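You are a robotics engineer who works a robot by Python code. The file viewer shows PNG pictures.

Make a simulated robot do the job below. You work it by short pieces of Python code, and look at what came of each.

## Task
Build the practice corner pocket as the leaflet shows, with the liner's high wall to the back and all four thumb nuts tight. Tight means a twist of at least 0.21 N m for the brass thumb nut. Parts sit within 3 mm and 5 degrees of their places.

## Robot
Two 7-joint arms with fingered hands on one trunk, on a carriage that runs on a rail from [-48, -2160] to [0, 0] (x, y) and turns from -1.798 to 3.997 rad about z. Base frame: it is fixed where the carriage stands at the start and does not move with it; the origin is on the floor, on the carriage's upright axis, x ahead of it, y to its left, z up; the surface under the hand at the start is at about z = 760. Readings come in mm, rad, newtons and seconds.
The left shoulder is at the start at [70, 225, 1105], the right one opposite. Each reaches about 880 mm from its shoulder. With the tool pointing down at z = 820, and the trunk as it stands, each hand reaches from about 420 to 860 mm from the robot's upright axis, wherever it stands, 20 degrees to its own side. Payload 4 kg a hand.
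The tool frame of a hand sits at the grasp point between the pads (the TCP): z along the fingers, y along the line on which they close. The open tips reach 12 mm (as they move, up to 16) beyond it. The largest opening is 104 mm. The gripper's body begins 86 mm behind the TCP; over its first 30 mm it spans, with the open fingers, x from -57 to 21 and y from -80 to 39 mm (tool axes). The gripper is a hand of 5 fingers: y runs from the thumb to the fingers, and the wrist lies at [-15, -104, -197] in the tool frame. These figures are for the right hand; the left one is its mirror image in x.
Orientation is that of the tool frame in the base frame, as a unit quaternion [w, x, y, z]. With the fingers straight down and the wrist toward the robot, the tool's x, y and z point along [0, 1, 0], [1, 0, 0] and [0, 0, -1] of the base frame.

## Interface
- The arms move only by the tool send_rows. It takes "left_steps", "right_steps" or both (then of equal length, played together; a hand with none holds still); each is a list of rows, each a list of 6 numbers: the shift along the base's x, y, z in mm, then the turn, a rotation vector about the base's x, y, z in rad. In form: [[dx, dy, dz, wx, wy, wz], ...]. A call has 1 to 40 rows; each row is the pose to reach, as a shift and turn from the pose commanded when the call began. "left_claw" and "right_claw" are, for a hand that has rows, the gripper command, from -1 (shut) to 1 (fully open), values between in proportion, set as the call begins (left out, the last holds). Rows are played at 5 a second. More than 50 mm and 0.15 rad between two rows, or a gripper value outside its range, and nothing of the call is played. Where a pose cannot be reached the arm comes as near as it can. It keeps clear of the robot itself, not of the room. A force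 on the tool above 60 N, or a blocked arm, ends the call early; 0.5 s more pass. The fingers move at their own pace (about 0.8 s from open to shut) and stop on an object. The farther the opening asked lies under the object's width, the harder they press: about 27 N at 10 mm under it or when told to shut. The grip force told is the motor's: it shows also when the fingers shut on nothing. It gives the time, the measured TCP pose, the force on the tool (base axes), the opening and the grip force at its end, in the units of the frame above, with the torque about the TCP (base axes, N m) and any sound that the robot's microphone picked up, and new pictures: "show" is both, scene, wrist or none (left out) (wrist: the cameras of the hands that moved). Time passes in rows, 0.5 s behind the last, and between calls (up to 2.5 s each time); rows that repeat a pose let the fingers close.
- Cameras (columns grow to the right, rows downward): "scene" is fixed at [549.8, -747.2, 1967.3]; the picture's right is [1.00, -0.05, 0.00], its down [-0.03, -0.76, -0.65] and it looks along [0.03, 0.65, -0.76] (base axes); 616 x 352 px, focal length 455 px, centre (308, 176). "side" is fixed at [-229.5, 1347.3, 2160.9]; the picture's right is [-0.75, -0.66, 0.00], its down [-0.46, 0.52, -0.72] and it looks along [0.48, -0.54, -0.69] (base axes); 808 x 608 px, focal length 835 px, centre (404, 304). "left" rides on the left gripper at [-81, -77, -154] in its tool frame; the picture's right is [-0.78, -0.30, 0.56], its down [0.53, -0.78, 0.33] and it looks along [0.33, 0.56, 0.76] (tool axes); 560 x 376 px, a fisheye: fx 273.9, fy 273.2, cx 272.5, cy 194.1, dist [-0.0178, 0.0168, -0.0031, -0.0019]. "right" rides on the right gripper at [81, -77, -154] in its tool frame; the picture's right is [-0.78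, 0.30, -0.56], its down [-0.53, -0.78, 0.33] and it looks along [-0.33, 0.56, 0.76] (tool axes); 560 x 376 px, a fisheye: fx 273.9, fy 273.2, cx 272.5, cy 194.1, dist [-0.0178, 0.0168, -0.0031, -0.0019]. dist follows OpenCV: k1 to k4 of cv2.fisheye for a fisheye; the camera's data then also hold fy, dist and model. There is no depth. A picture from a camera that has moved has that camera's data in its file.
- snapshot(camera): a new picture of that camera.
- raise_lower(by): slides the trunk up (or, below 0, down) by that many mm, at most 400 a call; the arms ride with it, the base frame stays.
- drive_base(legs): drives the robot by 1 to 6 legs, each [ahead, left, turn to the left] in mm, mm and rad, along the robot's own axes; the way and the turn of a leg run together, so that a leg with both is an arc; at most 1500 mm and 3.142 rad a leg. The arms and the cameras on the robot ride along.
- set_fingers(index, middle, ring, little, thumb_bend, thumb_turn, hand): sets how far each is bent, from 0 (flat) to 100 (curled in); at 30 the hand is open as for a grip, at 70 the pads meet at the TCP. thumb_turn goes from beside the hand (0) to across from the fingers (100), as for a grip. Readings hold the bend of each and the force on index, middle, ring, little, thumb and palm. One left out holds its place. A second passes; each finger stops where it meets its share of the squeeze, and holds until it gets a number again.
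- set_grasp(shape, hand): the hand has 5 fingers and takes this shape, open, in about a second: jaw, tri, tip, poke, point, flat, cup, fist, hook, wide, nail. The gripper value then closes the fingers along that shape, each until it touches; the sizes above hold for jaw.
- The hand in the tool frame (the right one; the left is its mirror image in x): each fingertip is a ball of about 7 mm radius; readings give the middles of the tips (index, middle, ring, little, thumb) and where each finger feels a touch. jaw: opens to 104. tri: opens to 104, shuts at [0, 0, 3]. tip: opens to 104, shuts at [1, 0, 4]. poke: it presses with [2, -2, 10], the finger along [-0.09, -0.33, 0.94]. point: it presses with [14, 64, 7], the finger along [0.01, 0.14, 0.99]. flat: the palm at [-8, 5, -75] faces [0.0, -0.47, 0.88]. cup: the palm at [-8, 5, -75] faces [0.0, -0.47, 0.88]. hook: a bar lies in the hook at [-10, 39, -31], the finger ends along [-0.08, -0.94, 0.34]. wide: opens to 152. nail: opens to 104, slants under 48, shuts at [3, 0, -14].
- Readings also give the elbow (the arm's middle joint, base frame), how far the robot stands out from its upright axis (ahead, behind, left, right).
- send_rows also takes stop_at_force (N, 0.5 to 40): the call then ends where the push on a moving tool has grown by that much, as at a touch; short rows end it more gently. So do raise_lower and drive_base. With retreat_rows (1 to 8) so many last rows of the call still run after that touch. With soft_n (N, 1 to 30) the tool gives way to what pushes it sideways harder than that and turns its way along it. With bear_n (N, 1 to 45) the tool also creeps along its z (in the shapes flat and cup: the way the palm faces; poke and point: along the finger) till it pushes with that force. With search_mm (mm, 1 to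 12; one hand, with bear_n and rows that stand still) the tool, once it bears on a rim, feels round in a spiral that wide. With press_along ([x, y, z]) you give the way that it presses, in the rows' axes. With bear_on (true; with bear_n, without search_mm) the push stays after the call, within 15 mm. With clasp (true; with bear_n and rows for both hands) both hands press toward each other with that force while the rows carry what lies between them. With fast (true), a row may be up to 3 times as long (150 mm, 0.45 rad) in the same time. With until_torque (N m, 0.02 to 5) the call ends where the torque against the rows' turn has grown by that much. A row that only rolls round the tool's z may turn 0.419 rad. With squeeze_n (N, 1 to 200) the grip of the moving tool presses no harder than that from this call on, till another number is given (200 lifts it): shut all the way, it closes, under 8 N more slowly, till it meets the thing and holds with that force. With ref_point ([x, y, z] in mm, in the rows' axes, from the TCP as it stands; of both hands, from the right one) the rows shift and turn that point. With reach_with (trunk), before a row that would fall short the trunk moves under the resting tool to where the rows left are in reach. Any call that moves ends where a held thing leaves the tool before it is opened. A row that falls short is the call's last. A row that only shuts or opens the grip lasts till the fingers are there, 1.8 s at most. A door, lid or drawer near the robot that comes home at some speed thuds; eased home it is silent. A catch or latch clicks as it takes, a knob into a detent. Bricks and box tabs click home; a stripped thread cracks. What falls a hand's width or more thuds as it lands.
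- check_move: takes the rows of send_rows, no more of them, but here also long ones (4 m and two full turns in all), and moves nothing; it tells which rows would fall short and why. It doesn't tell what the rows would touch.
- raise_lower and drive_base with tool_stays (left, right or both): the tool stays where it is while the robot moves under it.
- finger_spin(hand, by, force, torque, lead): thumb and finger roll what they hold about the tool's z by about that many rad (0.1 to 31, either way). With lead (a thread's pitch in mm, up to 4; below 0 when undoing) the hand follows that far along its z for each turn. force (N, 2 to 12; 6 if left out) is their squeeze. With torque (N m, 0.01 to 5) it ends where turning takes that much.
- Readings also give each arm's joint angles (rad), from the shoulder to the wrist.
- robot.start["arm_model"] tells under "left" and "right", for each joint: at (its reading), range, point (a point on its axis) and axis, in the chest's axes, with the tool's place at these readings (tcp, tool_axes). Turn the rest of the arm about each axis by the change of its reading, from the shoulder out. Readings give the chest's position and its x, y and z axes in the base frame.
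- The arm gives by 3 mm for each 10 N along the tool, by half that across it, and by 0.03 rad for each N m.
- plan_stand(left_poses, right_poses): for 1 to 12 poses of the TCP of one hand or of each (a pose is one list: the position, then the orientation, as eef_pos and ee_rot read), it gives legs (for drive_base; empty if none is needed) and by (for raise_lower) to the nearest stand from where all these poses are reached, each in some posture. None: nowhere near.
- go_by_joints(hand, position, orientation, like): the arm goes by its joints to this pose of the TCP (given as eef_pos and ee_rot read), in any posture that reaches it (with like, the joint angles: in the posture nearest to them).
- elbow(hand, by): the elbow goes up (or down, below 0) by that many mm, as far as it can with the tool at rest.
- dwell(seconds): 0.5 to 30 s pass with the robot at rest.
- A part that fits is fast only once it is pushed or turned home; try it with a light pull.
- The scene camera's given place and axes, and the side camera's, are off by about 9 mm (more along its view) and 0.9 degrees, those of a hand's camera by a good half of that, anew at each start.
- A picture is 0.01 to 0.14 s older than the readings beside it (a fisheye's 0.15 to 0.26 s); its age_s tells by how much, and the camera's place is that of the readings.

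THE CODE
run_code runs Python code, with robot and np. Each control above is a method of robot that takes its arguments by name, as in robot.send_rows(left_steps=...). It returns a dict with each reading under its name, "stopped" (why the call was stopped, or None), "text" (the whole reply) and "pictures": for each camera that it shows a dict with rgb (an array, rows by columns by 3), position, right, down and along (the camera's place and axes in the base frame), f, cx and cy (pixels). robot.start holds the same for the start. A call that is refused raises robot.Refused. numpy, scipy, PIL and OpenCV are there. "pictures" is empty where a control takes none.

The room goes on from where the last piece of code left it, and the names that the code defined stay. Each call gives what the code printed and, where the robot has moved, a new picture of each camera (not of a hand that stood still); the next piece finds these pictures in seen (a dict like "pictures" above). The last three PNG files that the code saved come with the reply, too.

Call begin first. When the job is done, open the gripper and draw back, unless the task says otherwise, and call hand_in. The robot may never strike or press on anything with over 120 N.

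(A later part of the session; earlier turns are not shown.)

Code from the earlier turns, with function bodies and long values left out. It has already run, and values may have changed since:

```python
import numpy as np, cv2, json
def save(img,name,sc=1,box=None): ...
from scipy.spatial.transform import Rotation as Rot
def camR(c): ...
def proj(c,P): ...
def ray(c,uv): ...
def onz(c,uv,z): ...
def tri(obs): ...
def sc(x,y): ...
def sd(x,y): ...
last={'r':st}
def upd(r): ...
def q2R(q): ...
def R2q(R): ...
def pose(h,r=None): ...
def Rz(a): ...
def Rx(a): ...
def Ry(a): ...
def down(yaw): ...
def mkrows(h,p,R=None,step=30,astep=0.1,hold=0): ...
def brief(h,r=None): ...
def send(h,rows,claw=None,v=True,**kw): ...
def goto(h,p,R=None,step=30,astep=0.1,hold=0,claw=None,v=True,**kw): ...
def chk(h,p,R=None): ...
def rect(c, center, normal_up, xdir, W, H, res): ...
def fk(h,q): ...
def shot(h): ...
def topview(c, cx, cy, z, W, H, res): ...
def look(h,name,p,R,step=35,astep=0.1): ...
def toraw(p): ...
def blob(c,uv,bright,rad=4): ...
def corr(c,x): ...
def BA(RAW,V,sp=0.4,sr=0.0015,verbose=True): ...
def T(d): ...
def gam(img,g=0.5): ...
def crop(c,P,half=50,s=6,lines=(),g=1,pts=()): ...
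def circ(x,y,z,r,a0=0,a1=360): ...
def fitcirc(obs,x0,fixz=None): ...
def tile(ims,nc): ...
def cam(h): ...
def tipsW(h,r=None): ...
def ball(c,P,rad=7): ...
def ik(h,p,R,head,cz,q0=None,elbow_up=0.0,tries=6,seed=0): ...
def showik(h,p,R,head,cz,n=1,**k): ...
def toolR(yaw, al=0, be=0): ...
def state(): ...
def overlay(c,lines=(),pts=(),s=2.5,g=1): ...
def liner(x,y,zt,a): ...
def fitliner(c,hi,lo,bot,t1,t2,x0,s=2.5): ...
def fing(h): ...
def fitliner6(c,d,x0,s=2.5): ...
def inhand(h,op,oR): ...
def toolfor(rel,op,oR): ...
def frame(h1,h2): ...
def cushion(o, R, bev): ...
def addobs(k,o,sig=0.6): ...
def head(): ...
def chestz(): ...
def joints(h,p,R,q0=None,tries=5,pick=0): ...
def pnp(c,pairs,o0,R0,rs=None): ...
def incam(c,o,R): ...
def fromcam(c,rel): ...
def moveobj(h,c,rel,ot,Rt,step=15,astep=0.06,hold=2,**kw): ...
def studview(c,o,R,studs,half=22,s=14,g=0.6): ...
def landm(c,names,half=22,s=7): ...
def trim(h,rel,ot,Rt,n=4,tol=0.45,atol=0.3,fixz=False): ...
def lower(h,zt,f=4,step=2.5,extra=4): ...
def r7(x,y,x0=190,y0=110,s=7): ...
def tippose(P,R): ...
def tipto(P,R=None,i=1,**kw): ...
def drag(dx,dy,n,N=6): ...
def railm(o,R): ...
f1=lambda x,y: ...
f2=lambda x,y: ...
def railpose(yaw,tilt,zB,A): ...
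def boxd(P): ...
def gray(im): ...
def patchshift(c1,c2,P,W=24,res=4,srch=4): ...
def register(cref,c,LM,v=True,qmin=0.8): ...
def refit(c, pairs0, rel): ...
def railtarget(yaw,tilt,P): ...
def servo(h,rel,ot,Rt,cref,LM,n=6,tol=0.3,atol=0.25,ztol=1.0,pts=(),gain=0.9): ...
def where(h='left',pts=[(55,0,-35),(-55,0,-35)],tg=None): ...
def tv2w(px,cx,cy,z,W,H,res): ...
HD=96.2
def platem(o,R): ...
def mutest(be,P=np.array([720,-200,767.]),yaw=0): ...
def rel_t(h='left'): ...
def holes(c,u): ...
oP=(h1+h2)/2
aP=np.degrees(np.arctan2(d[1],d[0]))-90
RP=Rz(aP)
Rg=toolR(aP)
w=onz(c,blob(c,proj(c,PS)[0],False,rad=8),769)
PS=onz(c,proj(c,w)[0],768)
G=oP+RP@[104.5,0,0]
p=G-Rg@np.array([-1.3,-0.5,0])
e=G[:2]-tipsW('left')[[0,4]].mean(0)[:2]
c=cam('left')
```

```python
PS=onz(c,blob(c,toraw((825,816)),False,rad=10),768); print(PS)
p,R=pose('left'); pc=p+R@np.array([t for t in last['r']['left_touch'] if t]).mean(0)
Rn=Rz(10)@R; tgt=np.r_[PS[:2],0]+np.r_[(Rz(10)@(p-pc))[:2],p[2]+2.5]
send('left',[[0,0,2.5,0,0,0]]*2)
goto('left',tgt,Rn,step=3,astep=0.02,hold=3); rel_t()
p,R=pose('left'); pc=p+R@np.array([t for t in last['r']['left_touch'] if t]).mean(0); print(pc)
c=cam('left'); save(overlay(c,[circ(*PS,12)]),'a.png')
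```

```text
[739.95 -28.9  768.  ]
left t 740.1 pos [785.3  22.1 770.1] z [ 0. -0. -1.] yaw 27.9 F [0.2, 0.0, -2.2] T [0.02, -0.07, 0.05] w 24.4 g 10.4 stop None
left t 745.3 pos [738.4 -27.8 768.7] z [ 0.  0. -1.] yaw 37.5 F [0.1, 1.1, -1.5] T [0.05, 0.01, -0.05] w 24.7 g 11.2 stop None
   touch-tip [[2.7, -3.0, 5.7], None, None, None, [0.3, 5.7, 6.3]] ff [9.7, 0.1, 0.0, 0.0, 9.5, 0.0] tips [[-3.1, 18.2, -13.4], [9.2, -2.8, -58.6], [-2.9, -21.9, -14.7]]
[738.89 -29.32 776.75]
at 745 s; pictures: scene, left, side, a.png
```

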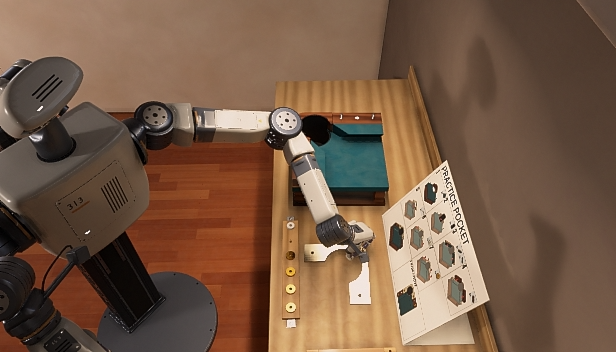

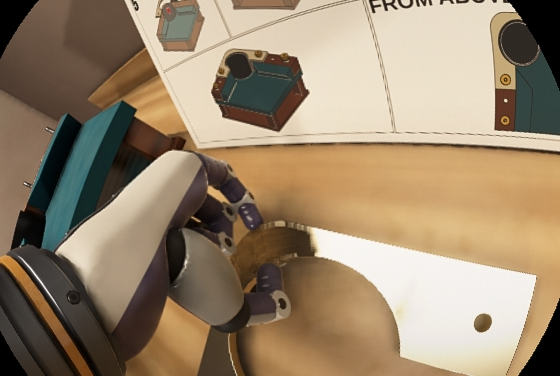

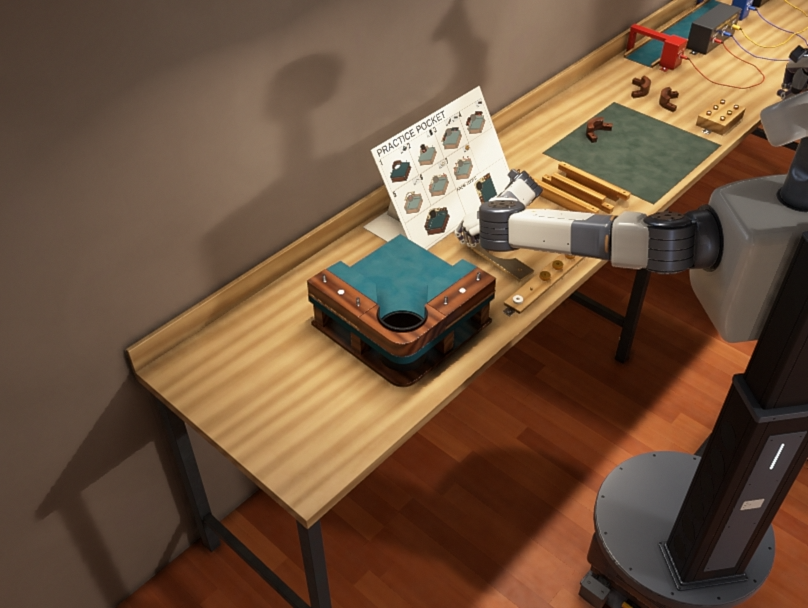

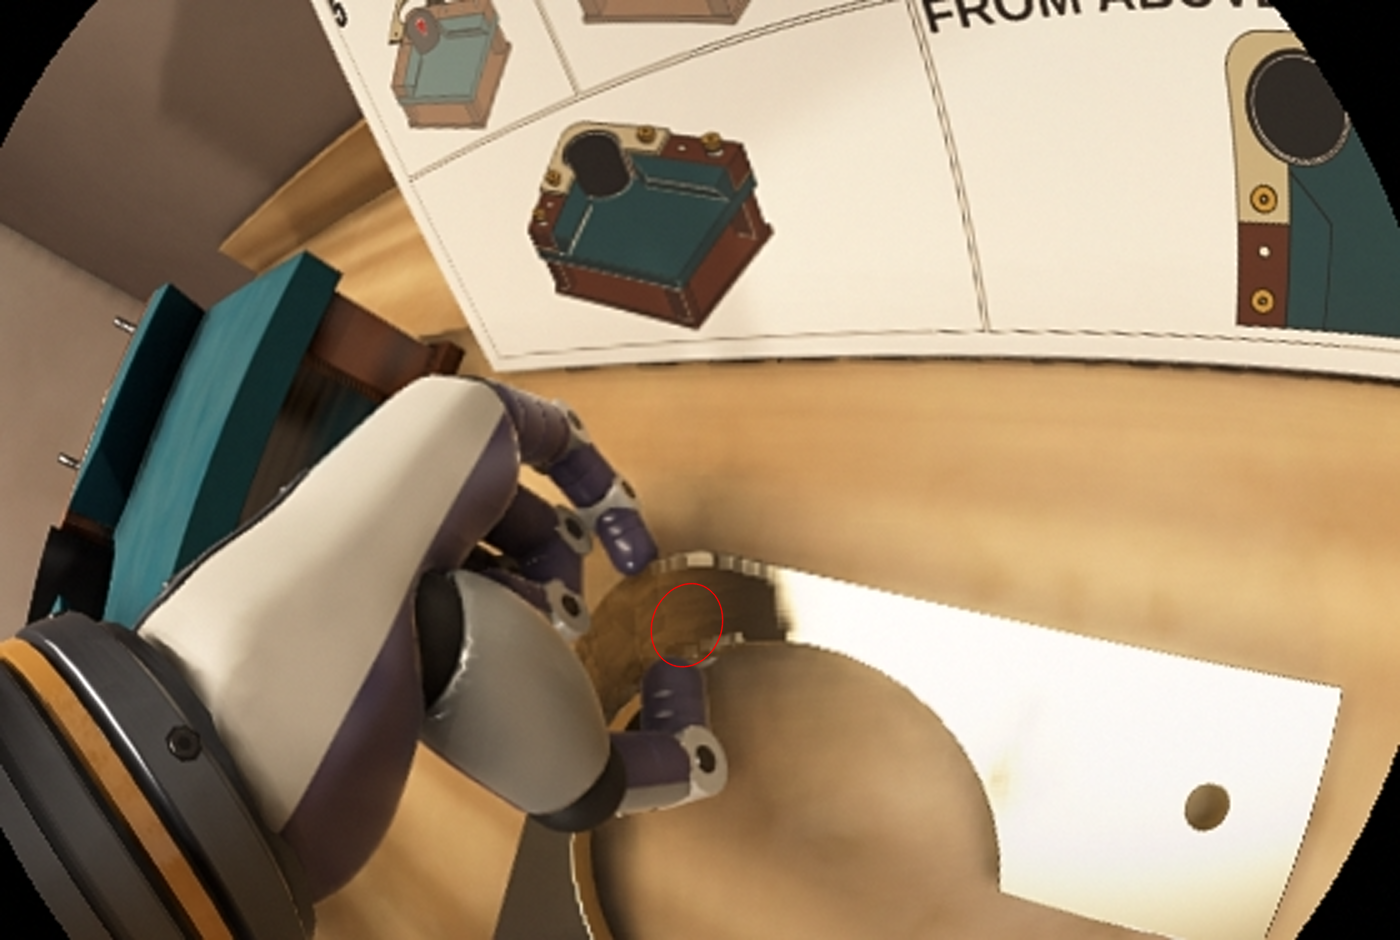

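```python
send('left',[[0,0,-1.0*(i+1),0,0,0] for i in range(12)],stop_at_force=3); rel_t()
send('left',[[0,0,0,0,0,0]]*4,squeeze_n=3)
send('left',[[0,0,0,0,0,0]]*4,claw=-0.2); rel_t()
send('left',[[0,0,6,0,0,0],[0,0,16,0,0,0],[0,0,40,0,0,0],[-10,-8,70,0,0,0],[-20,-15,90,0,0,0]])
upd(robot.set_grasp(shape='tri',hand='left'))
send('left',[[0,0,0,0,0,0]]*4,claw=-0.1,squeeze_n=200)
c=cam('left'); cP7=c; save(overlay(c,[circ(*PS,12)]),'a.png')
```

```text
left t 747.5 pos [737.7 -26.4 765.5] z [ 0.  0. -1.] yaw 37.5 F [-0.2, 0.9, 1.7] T [-0.04, 0.03, 0.04] w 24.1 g 10.9 stop stopped in row 8 (left hand): the force on the tool changed by as much as was asked; the commanded pose now lies on the row's line, as far along as the tool got
   touch-tip [[1.3, -4.9, 4.3], None, None, None, [1.4, 5.4, 7.5]] ff [10.0, 0.0, 0.0, 0.0, 10.0, 0.0] tips [[-2.0, 20.3, -12.6], [9.2, -2.8, -58.6], [-2.9, -21.9, -14.7]]
left t 748.7 pos [738.  -26.4 765.1] z [ 0.  0. -1.] yaw 37.5 F [0.2, -0.2, -0.7] T [0.01, 0.05, 0.02] w 26.6 g 2.9 stop None
left t 750.3 pos [737.8 -26.5 765.4] z [ 0.  0. -1.] yaw 37.5 F [-0.1, -0.6, 0.2] T [-0.01, -0.01, -0.01] w 41.7 g 0.2 stop None
   touch-tip None ff [0.0, 0.0, 0.0, 0.1, 0.0, 0.0] tips [[-0.6, 27.8, -14.1], [8.8, -4.0, -47.1], [-1.2, -28.8, -14.8]]
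left t 751.8 pos [721.  -42.2 853.2] z [ 0.01  0.   -1.  ] yaw 37.5 F [0.2, -0.3, -0.3] T [-0.01, 0.02, 0.03] w 41.7 g 0.0 stop None
left t 754.9 pos [721.3 -42.2 853.2] z [ 0.  0. -1.] yaw 37.5 F [0.5, 0.4, 0.2] T [0.03, 0.02, -0.01] w 46.3 g 0.1 stop None
at 755 s; pictures: scene, left, side, a.png
```

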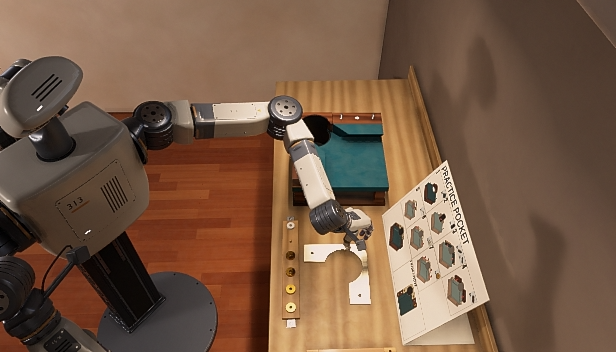

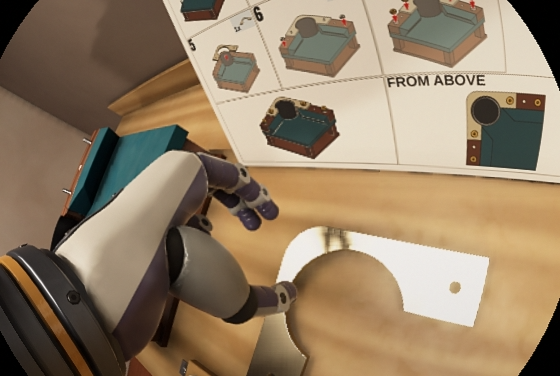

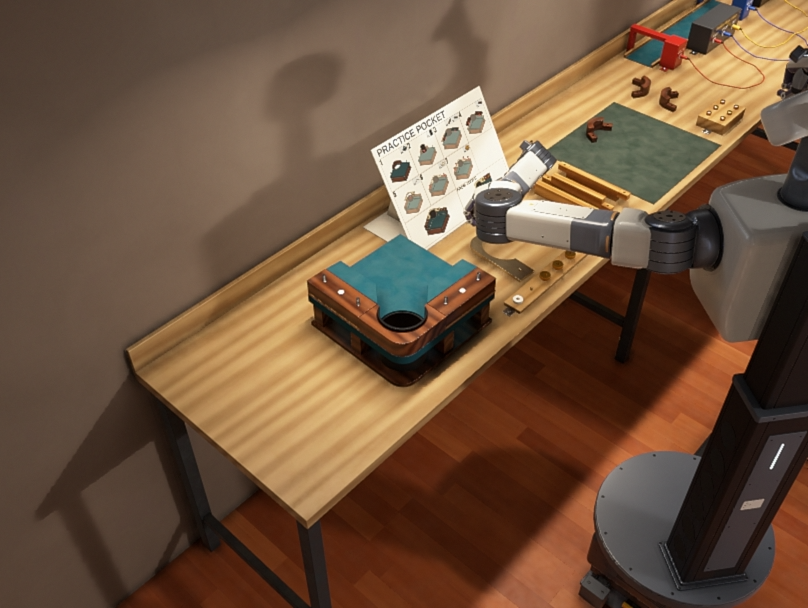

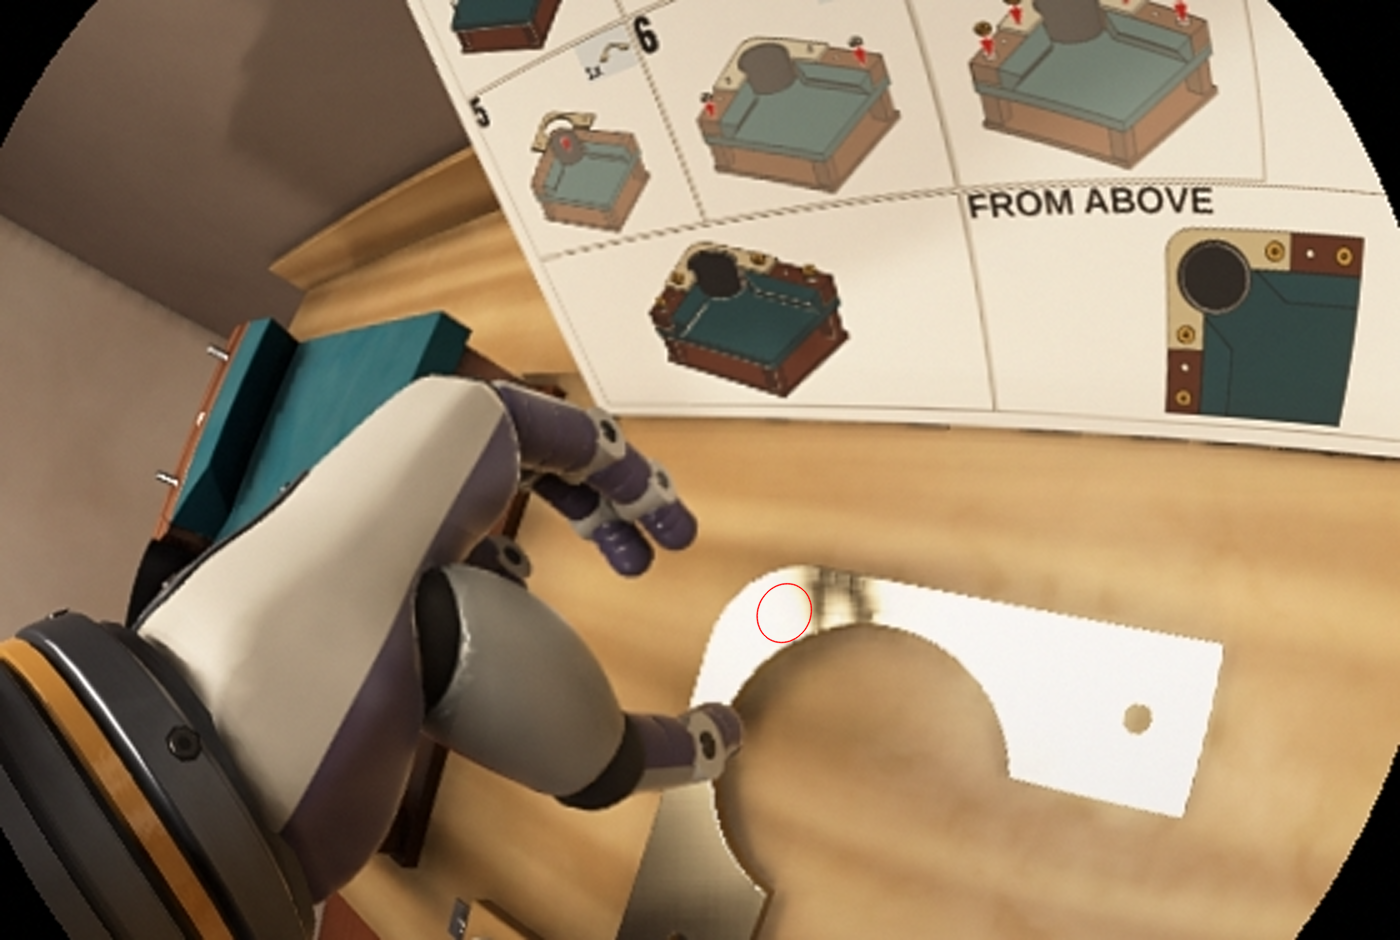

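```python
s_=np.sqrt(0.5)
def PM(a,b,z=0): return np.array([HD+(a+b)*s_,(a-b)*s_,z])
uh=blob(c,toraw((1138,719)),False,rad=8)
pairs=[(PM(-136,0),uh,0.4),(PM(-160,28),toraw((1223,645)),0.7),(PM(-160,-28),toraw((1183,817)),0.7),(PM(-98.7,-28),toraw((1010,776)),0.9),(PM(-28,-98.7),toraw((768,893)),0.9)]
R0=Rz(41)@Ry(-3.4); o0=np.r_[PS[:2],0]-R0@[105,0,0]; o0[2]=770.3
oP,RP=pnp(c,pairs,o0,R0,rs=0.015); print(oP,np.degrees(Rot.from_matrix(RP).as_euler('ZYX')))
G=oP+RP@[105,0,0]; print(G,PS)
save(overlay(c,platem(oP,RP)+[circ(*PS,12)],[G]),'a.png')
```

```text
pnp d [-2.58  1.1  -0.26] [-0.47 -0.16 -0.27] res [ 0.5 -0.4  0.2  0.4 -1.1 -0.4  0.3  0.4 -0.2  0.6]
[658.27 -96.57 770.04] [40.75 -3.21 -0.46]
[737.69 -28.13 775.92] [739.95 -28.9  768.  ]
at 755 s; pictures: a.png
```

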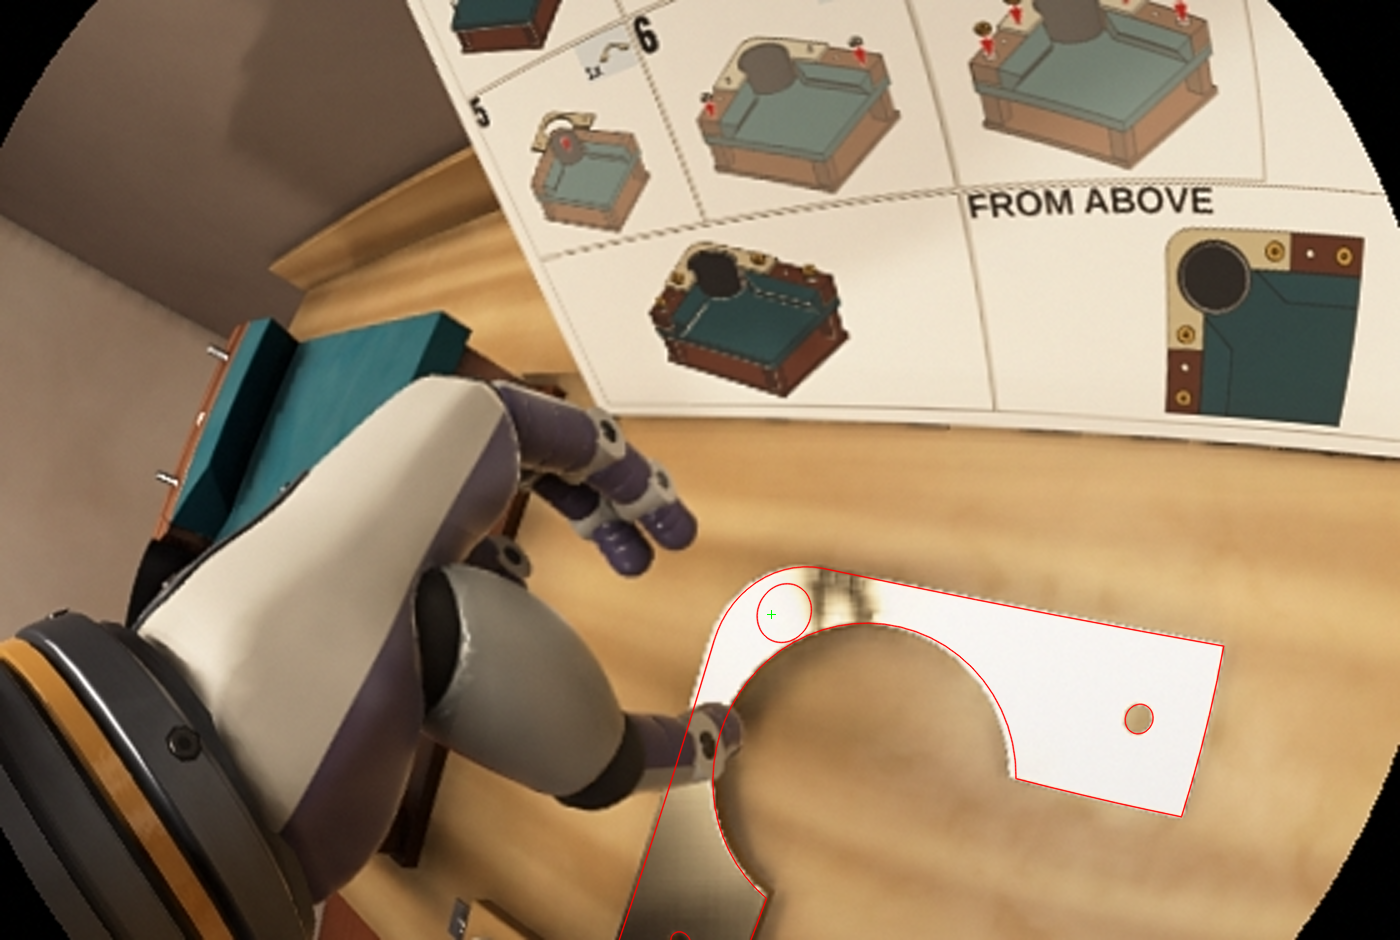

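```python
aP=40.75; Rg=toolR(aP,0,4); Gm=oP+RP@[104.3,0,-4]
p=Gm-Rg@np.array([0,-1.5,3]); print(p)
goto('left',[p[0],p[1],810],Rg); goto('left',[p[0],p[1],792],Rg,step=10,hold=3)
e=p[:2]-pose('left')[0][:2]; print(e)
send('left',[[e[0]*.7,e[1]*.7,-1.5*(i+1),0,0,0] for i in range(15)],stop_at_force=2); rel_t(); zt=pose('left')[0][2]; print(tipsW('left')[[0,1,4]])
send('left',[[0,0,2.2,0,0,0]]*4); print(tipsW('left')[[0,1,4]], p-pose('left')[0])
c=cam('left'); save(overlay(c,platem(oP,RP)),'a.png')
```

```text
[738.32 -27.62 774.99]
left t 755.7 pos [737.  -26.2 809.5] z [ 0.05  0.04 -1.  ] yaw 40.8 F [0.3, -0.3, -0.1] T [-0.01, 0.03, 0.02] w 46.3 g 0.0 stop None
left t 756.8 pos [736.9 -28.5 791.3] z [ 0.05  0.05 -1.  ] yaw 40.8 F [-0.5, -0.4, -0.4] T [-0.05, -0.02, 0.01] w 46.3 g 0.0 stop None
[1.42 0.88]
left t 760.2 pos [737.2 -29.1 775. ] z [ 0.05  0.05 -1.  ] yaw 40.8 F [0.3, -0.8, 0.4] T [0.0, 0.01, 0.0] w 46.2 g 0.1 stop stopped in row 14 (left hand): the force on the tool changed by as much as was asked; the commanded pose now lies on the row's line, as far along as the tool got
   touch-tip None ff [0.0, 0.0, 0.1, 0.1, 0.0, 0.1] tips [[-9.4, 30.3, 4.1], [9.2, 31.5, 3.7], [0.0, -30.9, 2.7]]
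[[766.43 -16.25 773.07]
 [755.16  -1.42 773.64]
 [714.01 -49.1  770.06]]
left t 761.0 pos [738.5 -26.1 777.1] z [ 0.05  0.05 -1.  ] yaw 40.8 F [0.4, 0.2, 0.4] T [0.04, 0.0, 0.0] w 46.2 g 0.0 stop None
[[767.73 -13.25 775.17]
 [756.46   1.58 775.74]
 [715.31 -46.1  772.16]] [-0.18 -1.52 -2.11]
at 761 s; pictures: scene, left, side, a.png
```

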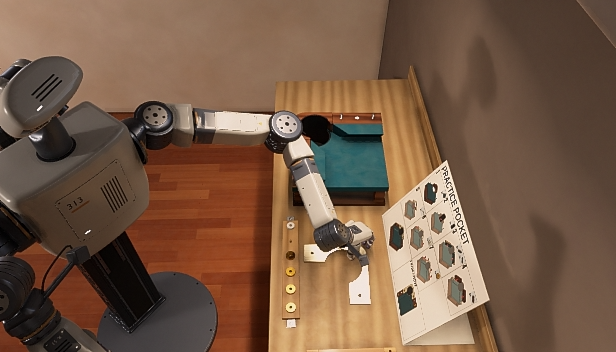

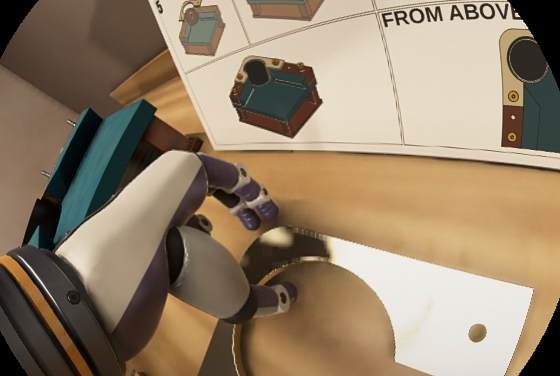

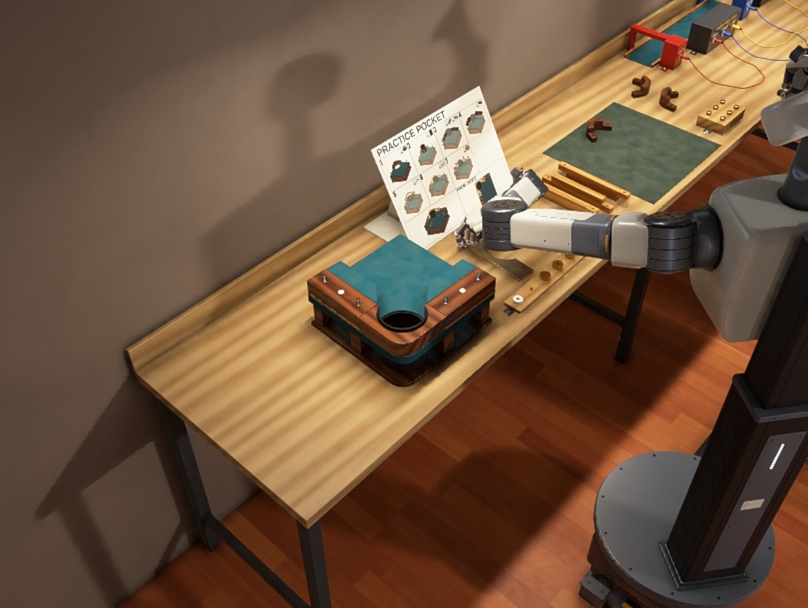

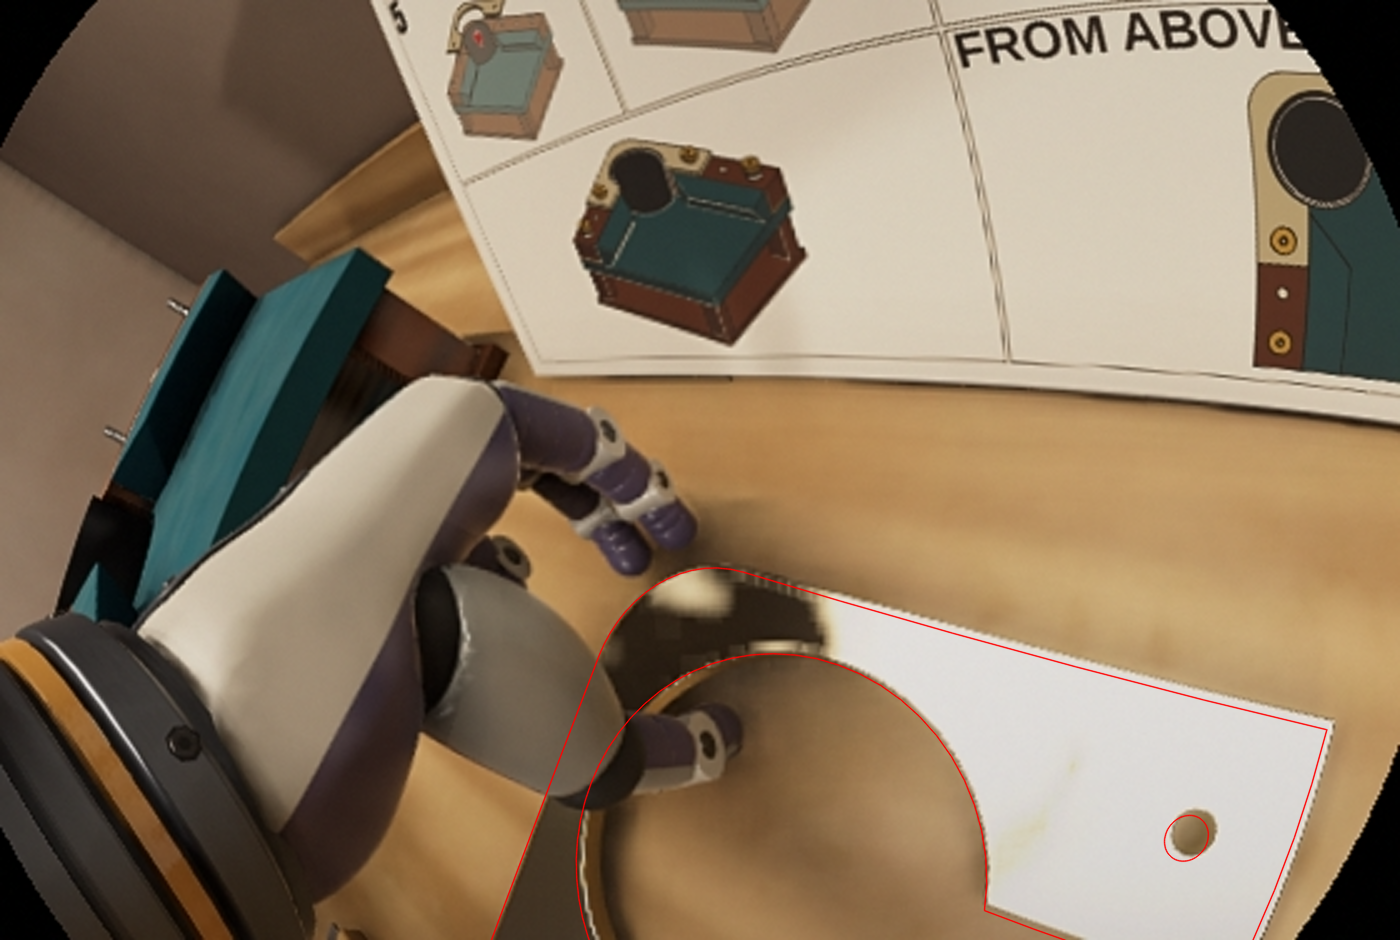

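```python
send('left',[[0.5,-1,-0.8,0,0,0]]*3)
send('left',[[0,0,0,0,0,0]]*6,claw=-1,squeeze_n=12); rel_t()
send('left',[[0,0,0,0,0,0]]*4,squeeze_n=200); rel_t(); print(tipsW('left')[[0,1,4]])
c=cam('left'); u0=blob(c,toraw((1194,831)),False,rad=12); print(u0); cP8=c
send('left',[[0,0,2*(i+1),0,0,0] for i in range(6)]+[[0,0,12,0,0,0]]*4); rel_t()
c=cam('left'); print(blob(c,u0,False,rad=12)); save(overlay(c,platem(oP,RP)),'a.png')
```

```text
left t 761.7 pos [738.5 -28.8 775.9] z [ 0.05  0.05 -1.  ] yaw 40.8 F [-0.4, -0.5, -0.2] T [-0.01, 0.02, -0.01] w 46.2 g 0.1 stop None
left t 763.9 pos [738.4 -28.5 775.7] z [ 0.05  0.05 -1.  ] yaw 40.8 F [0.0, -0.5, 0.7] T [-0.02, -0.03, -0.01] w 21.3 g 8.6 stop None
   touch-tip [[1.5, -5.5, 0.3], [-2.0, -4.0, 0.9], None, None, [-1.4, 5.1, -0.1]] ff [4.0, 4.3, 0.0, 0.1, 8.6, 0.0] tips [[-8.2, 17.2, 4.3], [7.5, 18.3, 3.9], [-0.1, -20.1, 2.5]]
left t 764.8 pos [738.4 -28.4 775.7] z [ 0.05  0.05 -1.  ] yaw 40.8 F [-0.9, 0.0, -0.3] T [-0.01, 0.01, 0.0] w 19.8 g 19.0 stop None
   touch-tip [[2.7, -4.0, -0.1], [-1.8, -5.1, -0.2], None, None, [0.2, 5.1, 0.8]] ff [8.4, 9.2, 0.0, 0.0, 17.0, 0.1] tips [[-9.4, 16.0, 4.1], [7.5, 18.3, 3.9], [-0.8, -18.6, 2.8]]
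[[756.84 -24.87 772.73]
 [747.51 -10.6  773.17]
 [725.03 -40.99 771.55]]
[474.31 332.58]
left t 767.0 pos [738.2 -29.3 787.9] z [ 0.05  0.05 -1.  ] yaw 40.6 F [0.5, -0.2, -3.1] T [0.11, -0.09, 0.02] w 17.8 g 27.3 stop None
   touch-tip [[2.2, -4.1, -0.3], [-1.7, -4.3, 0.6], None, None, [-1.3, 3.8, -0.6]] ff [12.3, 12.9, 0.1, 0.0, 25.2, 0.1] tips [[-10.3, 15.9, 4.3], [7.8, 16.7, 2.5], [-0.5, -19.1, 3.3]]
[477.61 320.58]
at 767 s; pictures: scene, left, side, a.png
```

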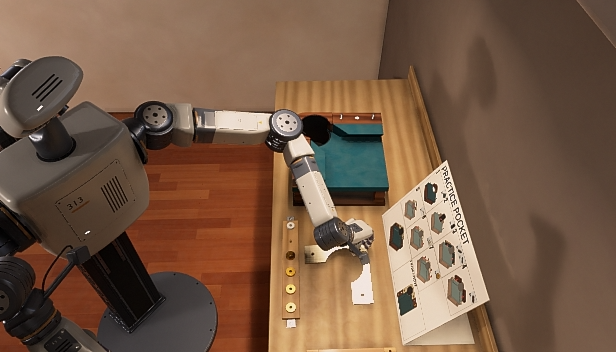

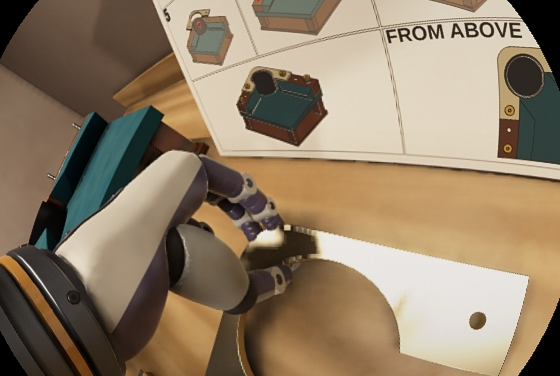

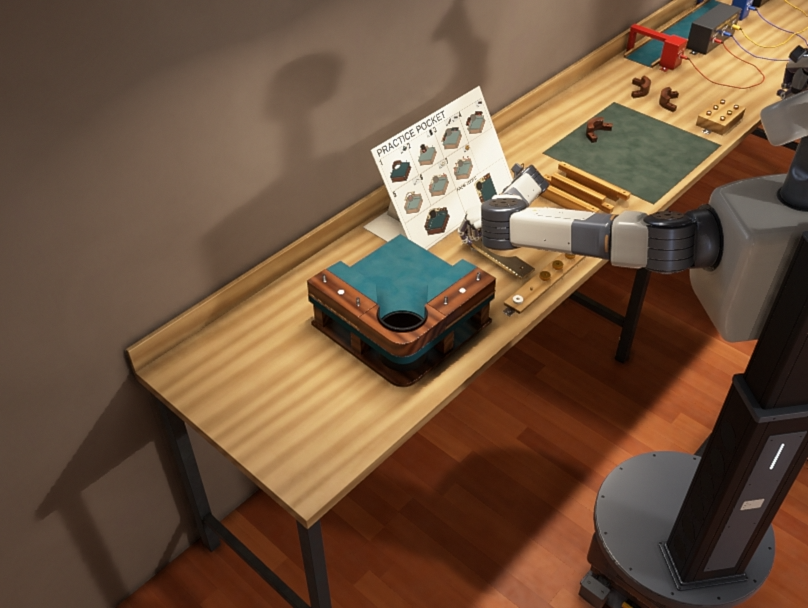

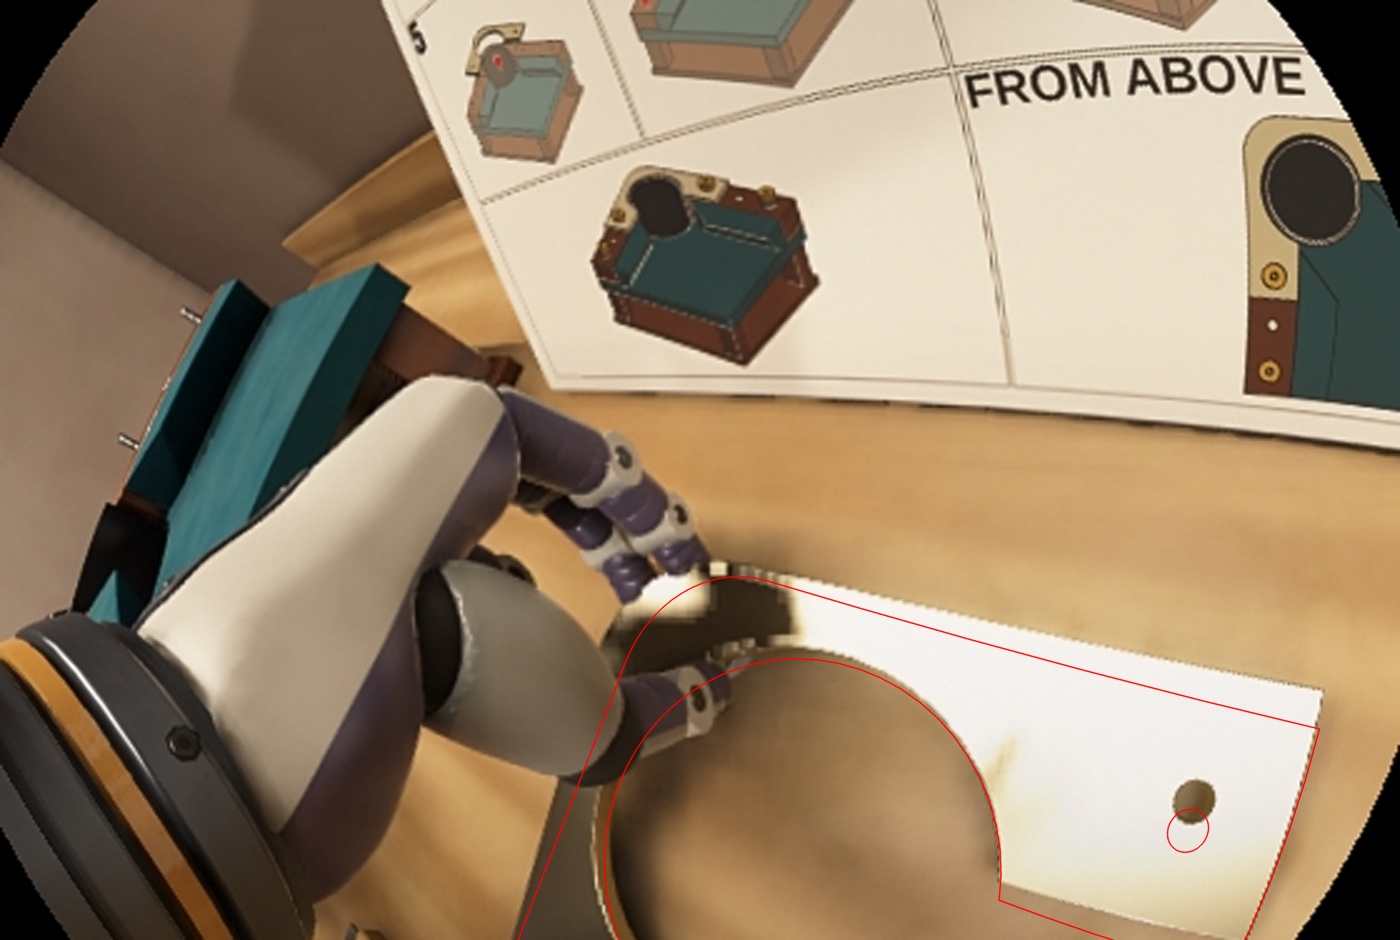

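```python
u0=blob(c,u0,False,rad=12); u0=blob(c,u0,False,rad=12); print(u0)
for k in range(2):
    send('left',[[0,0,2*(i+1),0,0,0] for i in range(4)]+[[0,0,8,0,0,0]]*5); rel_t()
    c=cam('left'); u0=blob(c,u0,False,rad=12); print(u0)
for k in range(3):
    upd(robot.dwell(seconds=3)); brief('left'); c=cam('left'); u0=blob(c,u0,False,rad=12); print(u0)
rel_t(); save(overlay(c),'a.png')
s=robot.snapshot(camera='scene')['pictures']['scene']; s2=robot.snapshot(camera='side')['pictures']['side']
save(tile([cv2.resize(s['rgb'][220:310,295:385],None,fx=9,fy=9,interpolation=cv2.INTER_CUBIC),cv2.resize(s2['rgb'][205:295,455:545],None,fx=9,fy=9,interpolation=cv2.INTER_CUBIC)],2),'b.png')
```

```text
[477.61 320.58]
left t 768.9 pos [738.1 -29.3 796.1] z [ 0.05  0.05 -1.  ] yaw 40.7 F [0.5, 0.3, -3.0] T [0.13, -0.11, -0.01] w 17.3 g 27.0 stop None
   touch-tip [[2.1, -4.2, 0.1], [-1.7, -3.8, 0.4], None, None, [-1.7, 4.2, -0.4]] ff [12.3, 12.7, 0.0, 0.0, 24.9, 0.0] tips [[-10.3, 15.9, 4.3], [7.7, 16.9, 4.2], [-0.5, -19.1, 3.3]]
[477.   322.47]
left t 770.8 pos [740.  -29.2 804.1] z [ 0.05  0.05 -1.  ] yaw 40.8 F [-0.7, -0.5, -2.1] T [0.11, -0.14, -0.01] w 17.3 g 27.0 stop None
   touch-tip [[1.9, -3.6, -0.3], [-0.8, -4.1, 0.5], None, None, [-1.7, 4.5, 0.1]] ff [12.3, 12.7, 0.0, 0.0, 24.9, 0.0] tips [[-10.3, 15.9, 4.3], [7.7, 16.9, 4.2], [-0.5, -19.1, 3.3]]
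[476.77 322.26]
left t 773.8 pos [740.  -29.3 804.1] z [ 0.05  0.05 -1.  ] yaw 40.7 F [-0.4, -0.8, -2.5] T [0.15, -0.17, -0.02] w 17.6 g 26.7 stop None
[476.89 315.23]
left t 776.8 pos [740.  -29.3 804.1] z [ 0.05  0.05 -1.  ] yaw 40.7 F [-0.1, 0.8, -3.6] T [0.14, -0.16, 0.02] w 17.3 g 26.8 stop None
[472.47 326.51]
left t 779.8 pos [740.  -29.3 804.1] z [ 0.05  0.05 -1.  ] yaw 40.7 F [-0.3, 0.2, -2.6] T [0.11, -0.09, 0.02] w 17.6 g 27.6 stop None
[472.47 326.5 ]
   touch-tip [[0.6, -4.2, 0.4], [-2.6, -2.5, 0.4], None, None, [-1.2, 6.5, 0.3]] ff [14.2, 14.1, 0.1, 0.0, 26.8, 0.1] tips [[-6.4, 15.9, 3.9], [10.6, 17.0, 3.7], [1.0, -20.0, 2.8]]
at 780 s; pictures: scene, left, side, a.png, b.png
```

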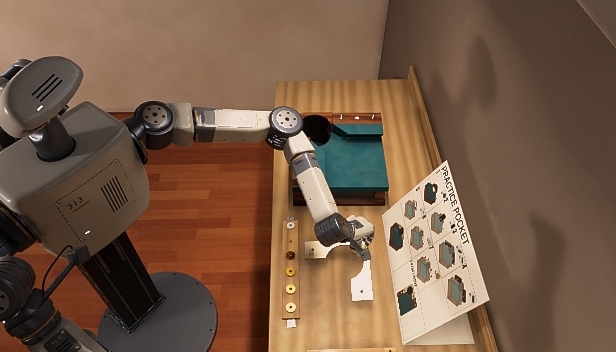

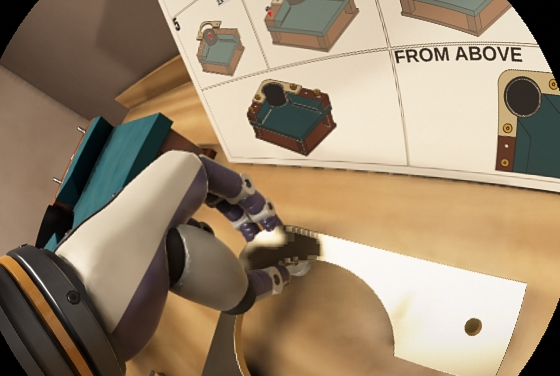

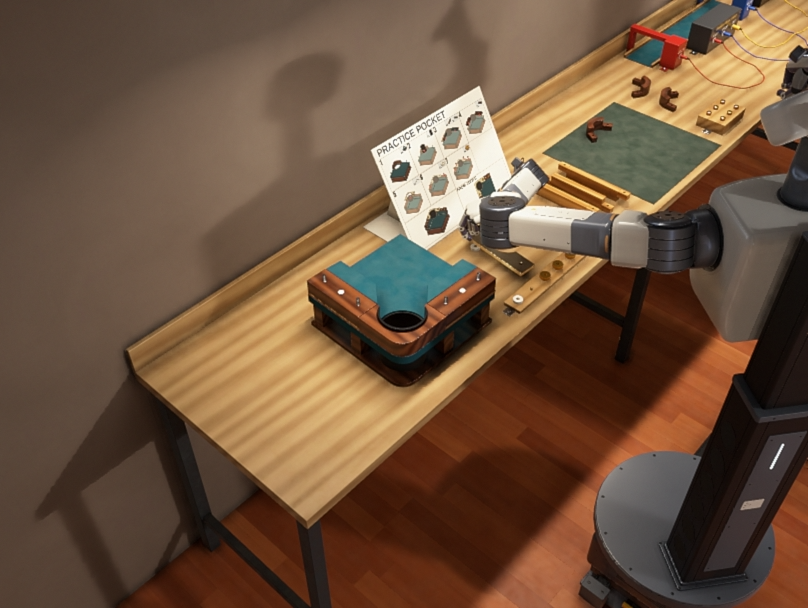

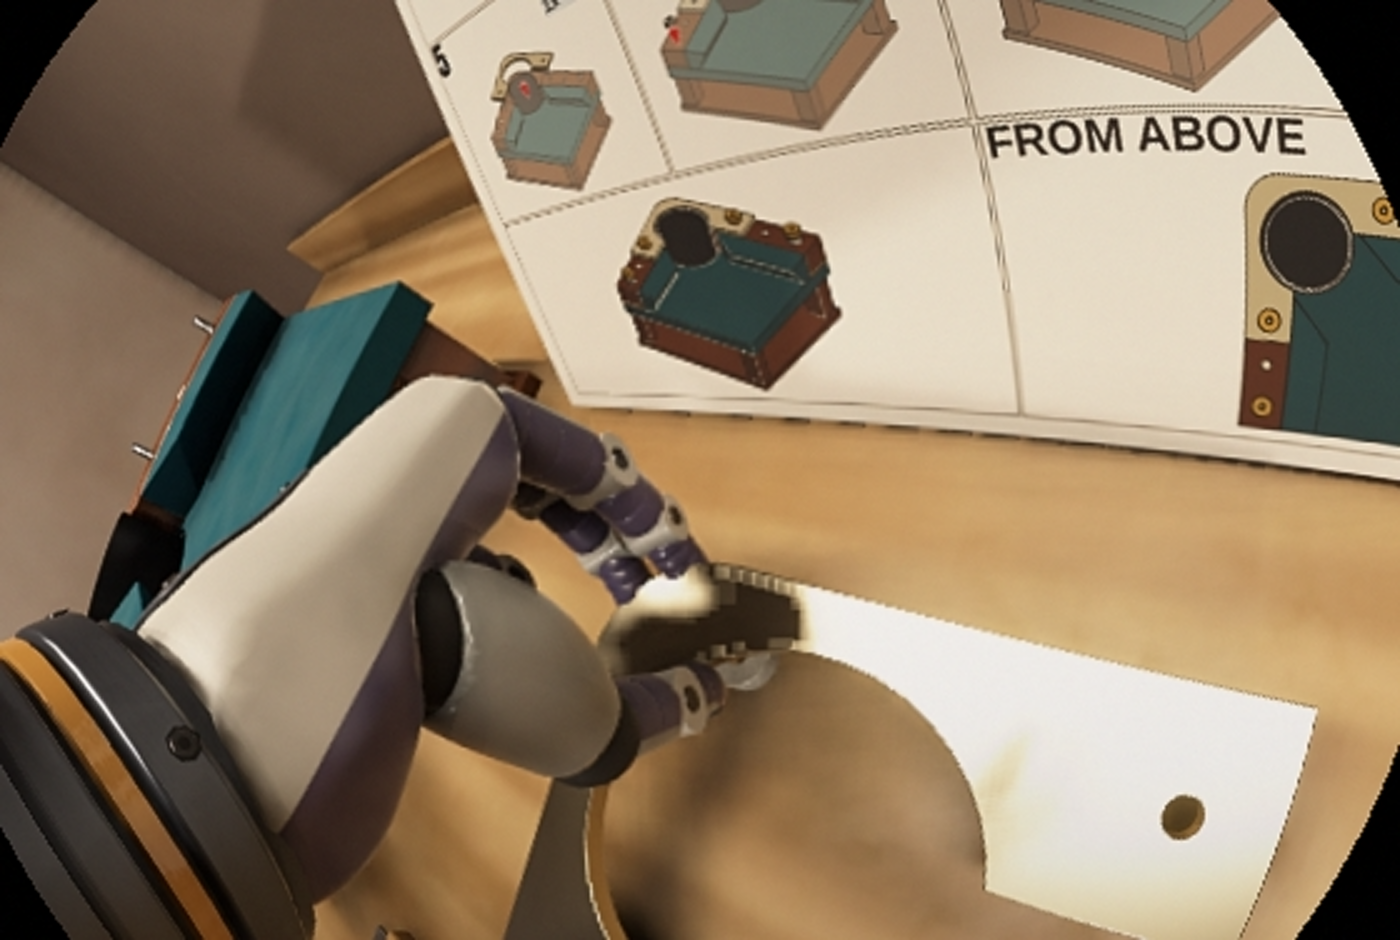

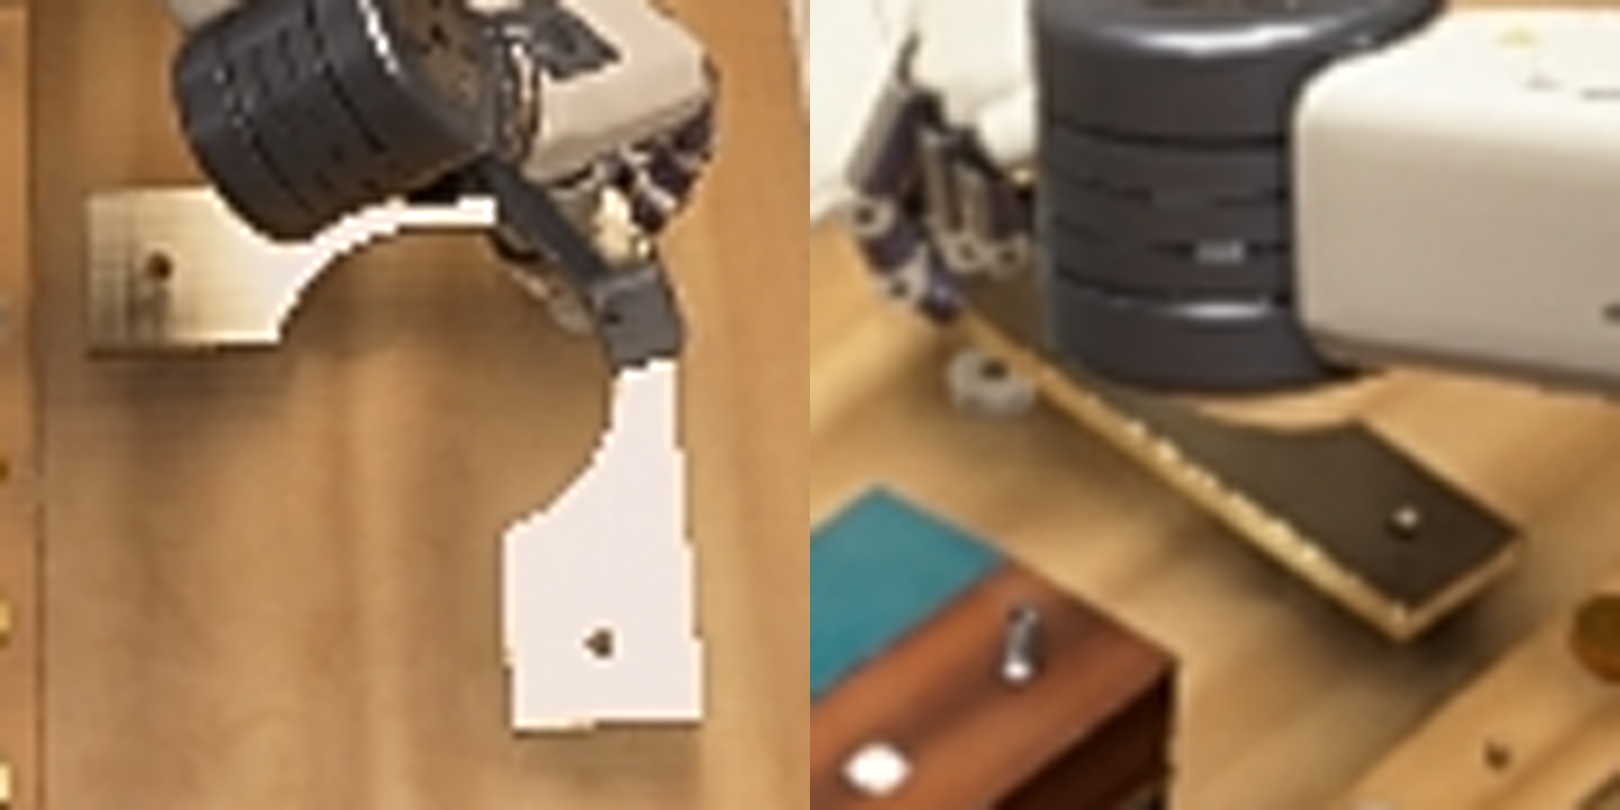

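```python
def corner(c,uv,win=5):
    g=gray(c['rgb']); pt=np.array([[uv]],np.float32)
    return cv2.cornerSubPix(g,pt,(win,win),(-1,-1),(3,40,0.01))[0,0].astype(float)
def platefit(c,o,R,v=True):
    M=[PM(-136,0),PM(-160,28),PM(-98.7,-28)]
    uh=proj(c,o+R@M[0])[0]; u=blob(c,uh,False,rad=13); u=blob(c,u,False,rad=12); d=u-uh
    return u
for k in range(6):
    upd(robot.dwell(seconds=2)); c=cam('left'); u0=blob(c,blob(c,u0,False,rad=13),False,rad=12); r=last['r']
    print(r['time'],u0,corner(c,toraw((1316,709))+u0-[472.5,326.5]),[r['left_fingertips'][i] for i in(0,1,4)],r['left_finger forces'][:2],r['left_ft_torque'])
```

```text
781.8 [473.53 322.66] [525.62 278.73] [[-6.4, 15.9, 3.9], [10.6, 17.0, 3.7], [1.0, -20.0, 2.8]] [14.3, 14.2] [0.12, -0.11, 0.0]
783.8 [473.22 324.05] [525.54 280.68] [[-6.4, 15.9, 3.9], [8.9, 18.6, 3.8], [2.0, -18.8, 2.9]] [15.0, 16.0] [0.12, -0.19, 0.0]
785.8 [473.49 323.2 ] [525.82 280.4 ] [[-6.4, 15.9, 3.9], [8.9, 17.0, 4.3], [1.0, -19.5, 3.4]] [15.0, 13.9] [0.11, -0.14, -0.03]
787.8 [473.39 323.71] [525.52 280.37] [[-6.4, 15.9, 3.9], [8.9, 17.0, 4.3], [1.0, -19.5, 3.4]] [14.9, 14.0] [0.15, -0.16, -0.02]
789.8 [470.01 330.97] [524.56 289.52] [[-6.4, 15.9, 3.9], [8.8, 17.7, 4.1], [1.8, -18.7, 3.2]] [14.4, 15.0] [0.14, -0.13, -0.03]
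791.8 [470.53 330.96] [525.68 288.97] [[-6.4, 15.9, 3.9], [8.8, 17.7, 4.1], [1.5, -18.6, 2.8]] [15.0, 14.1] [0.14, -0.13, 0.04]
at 792 s; pictures: scene, side
```

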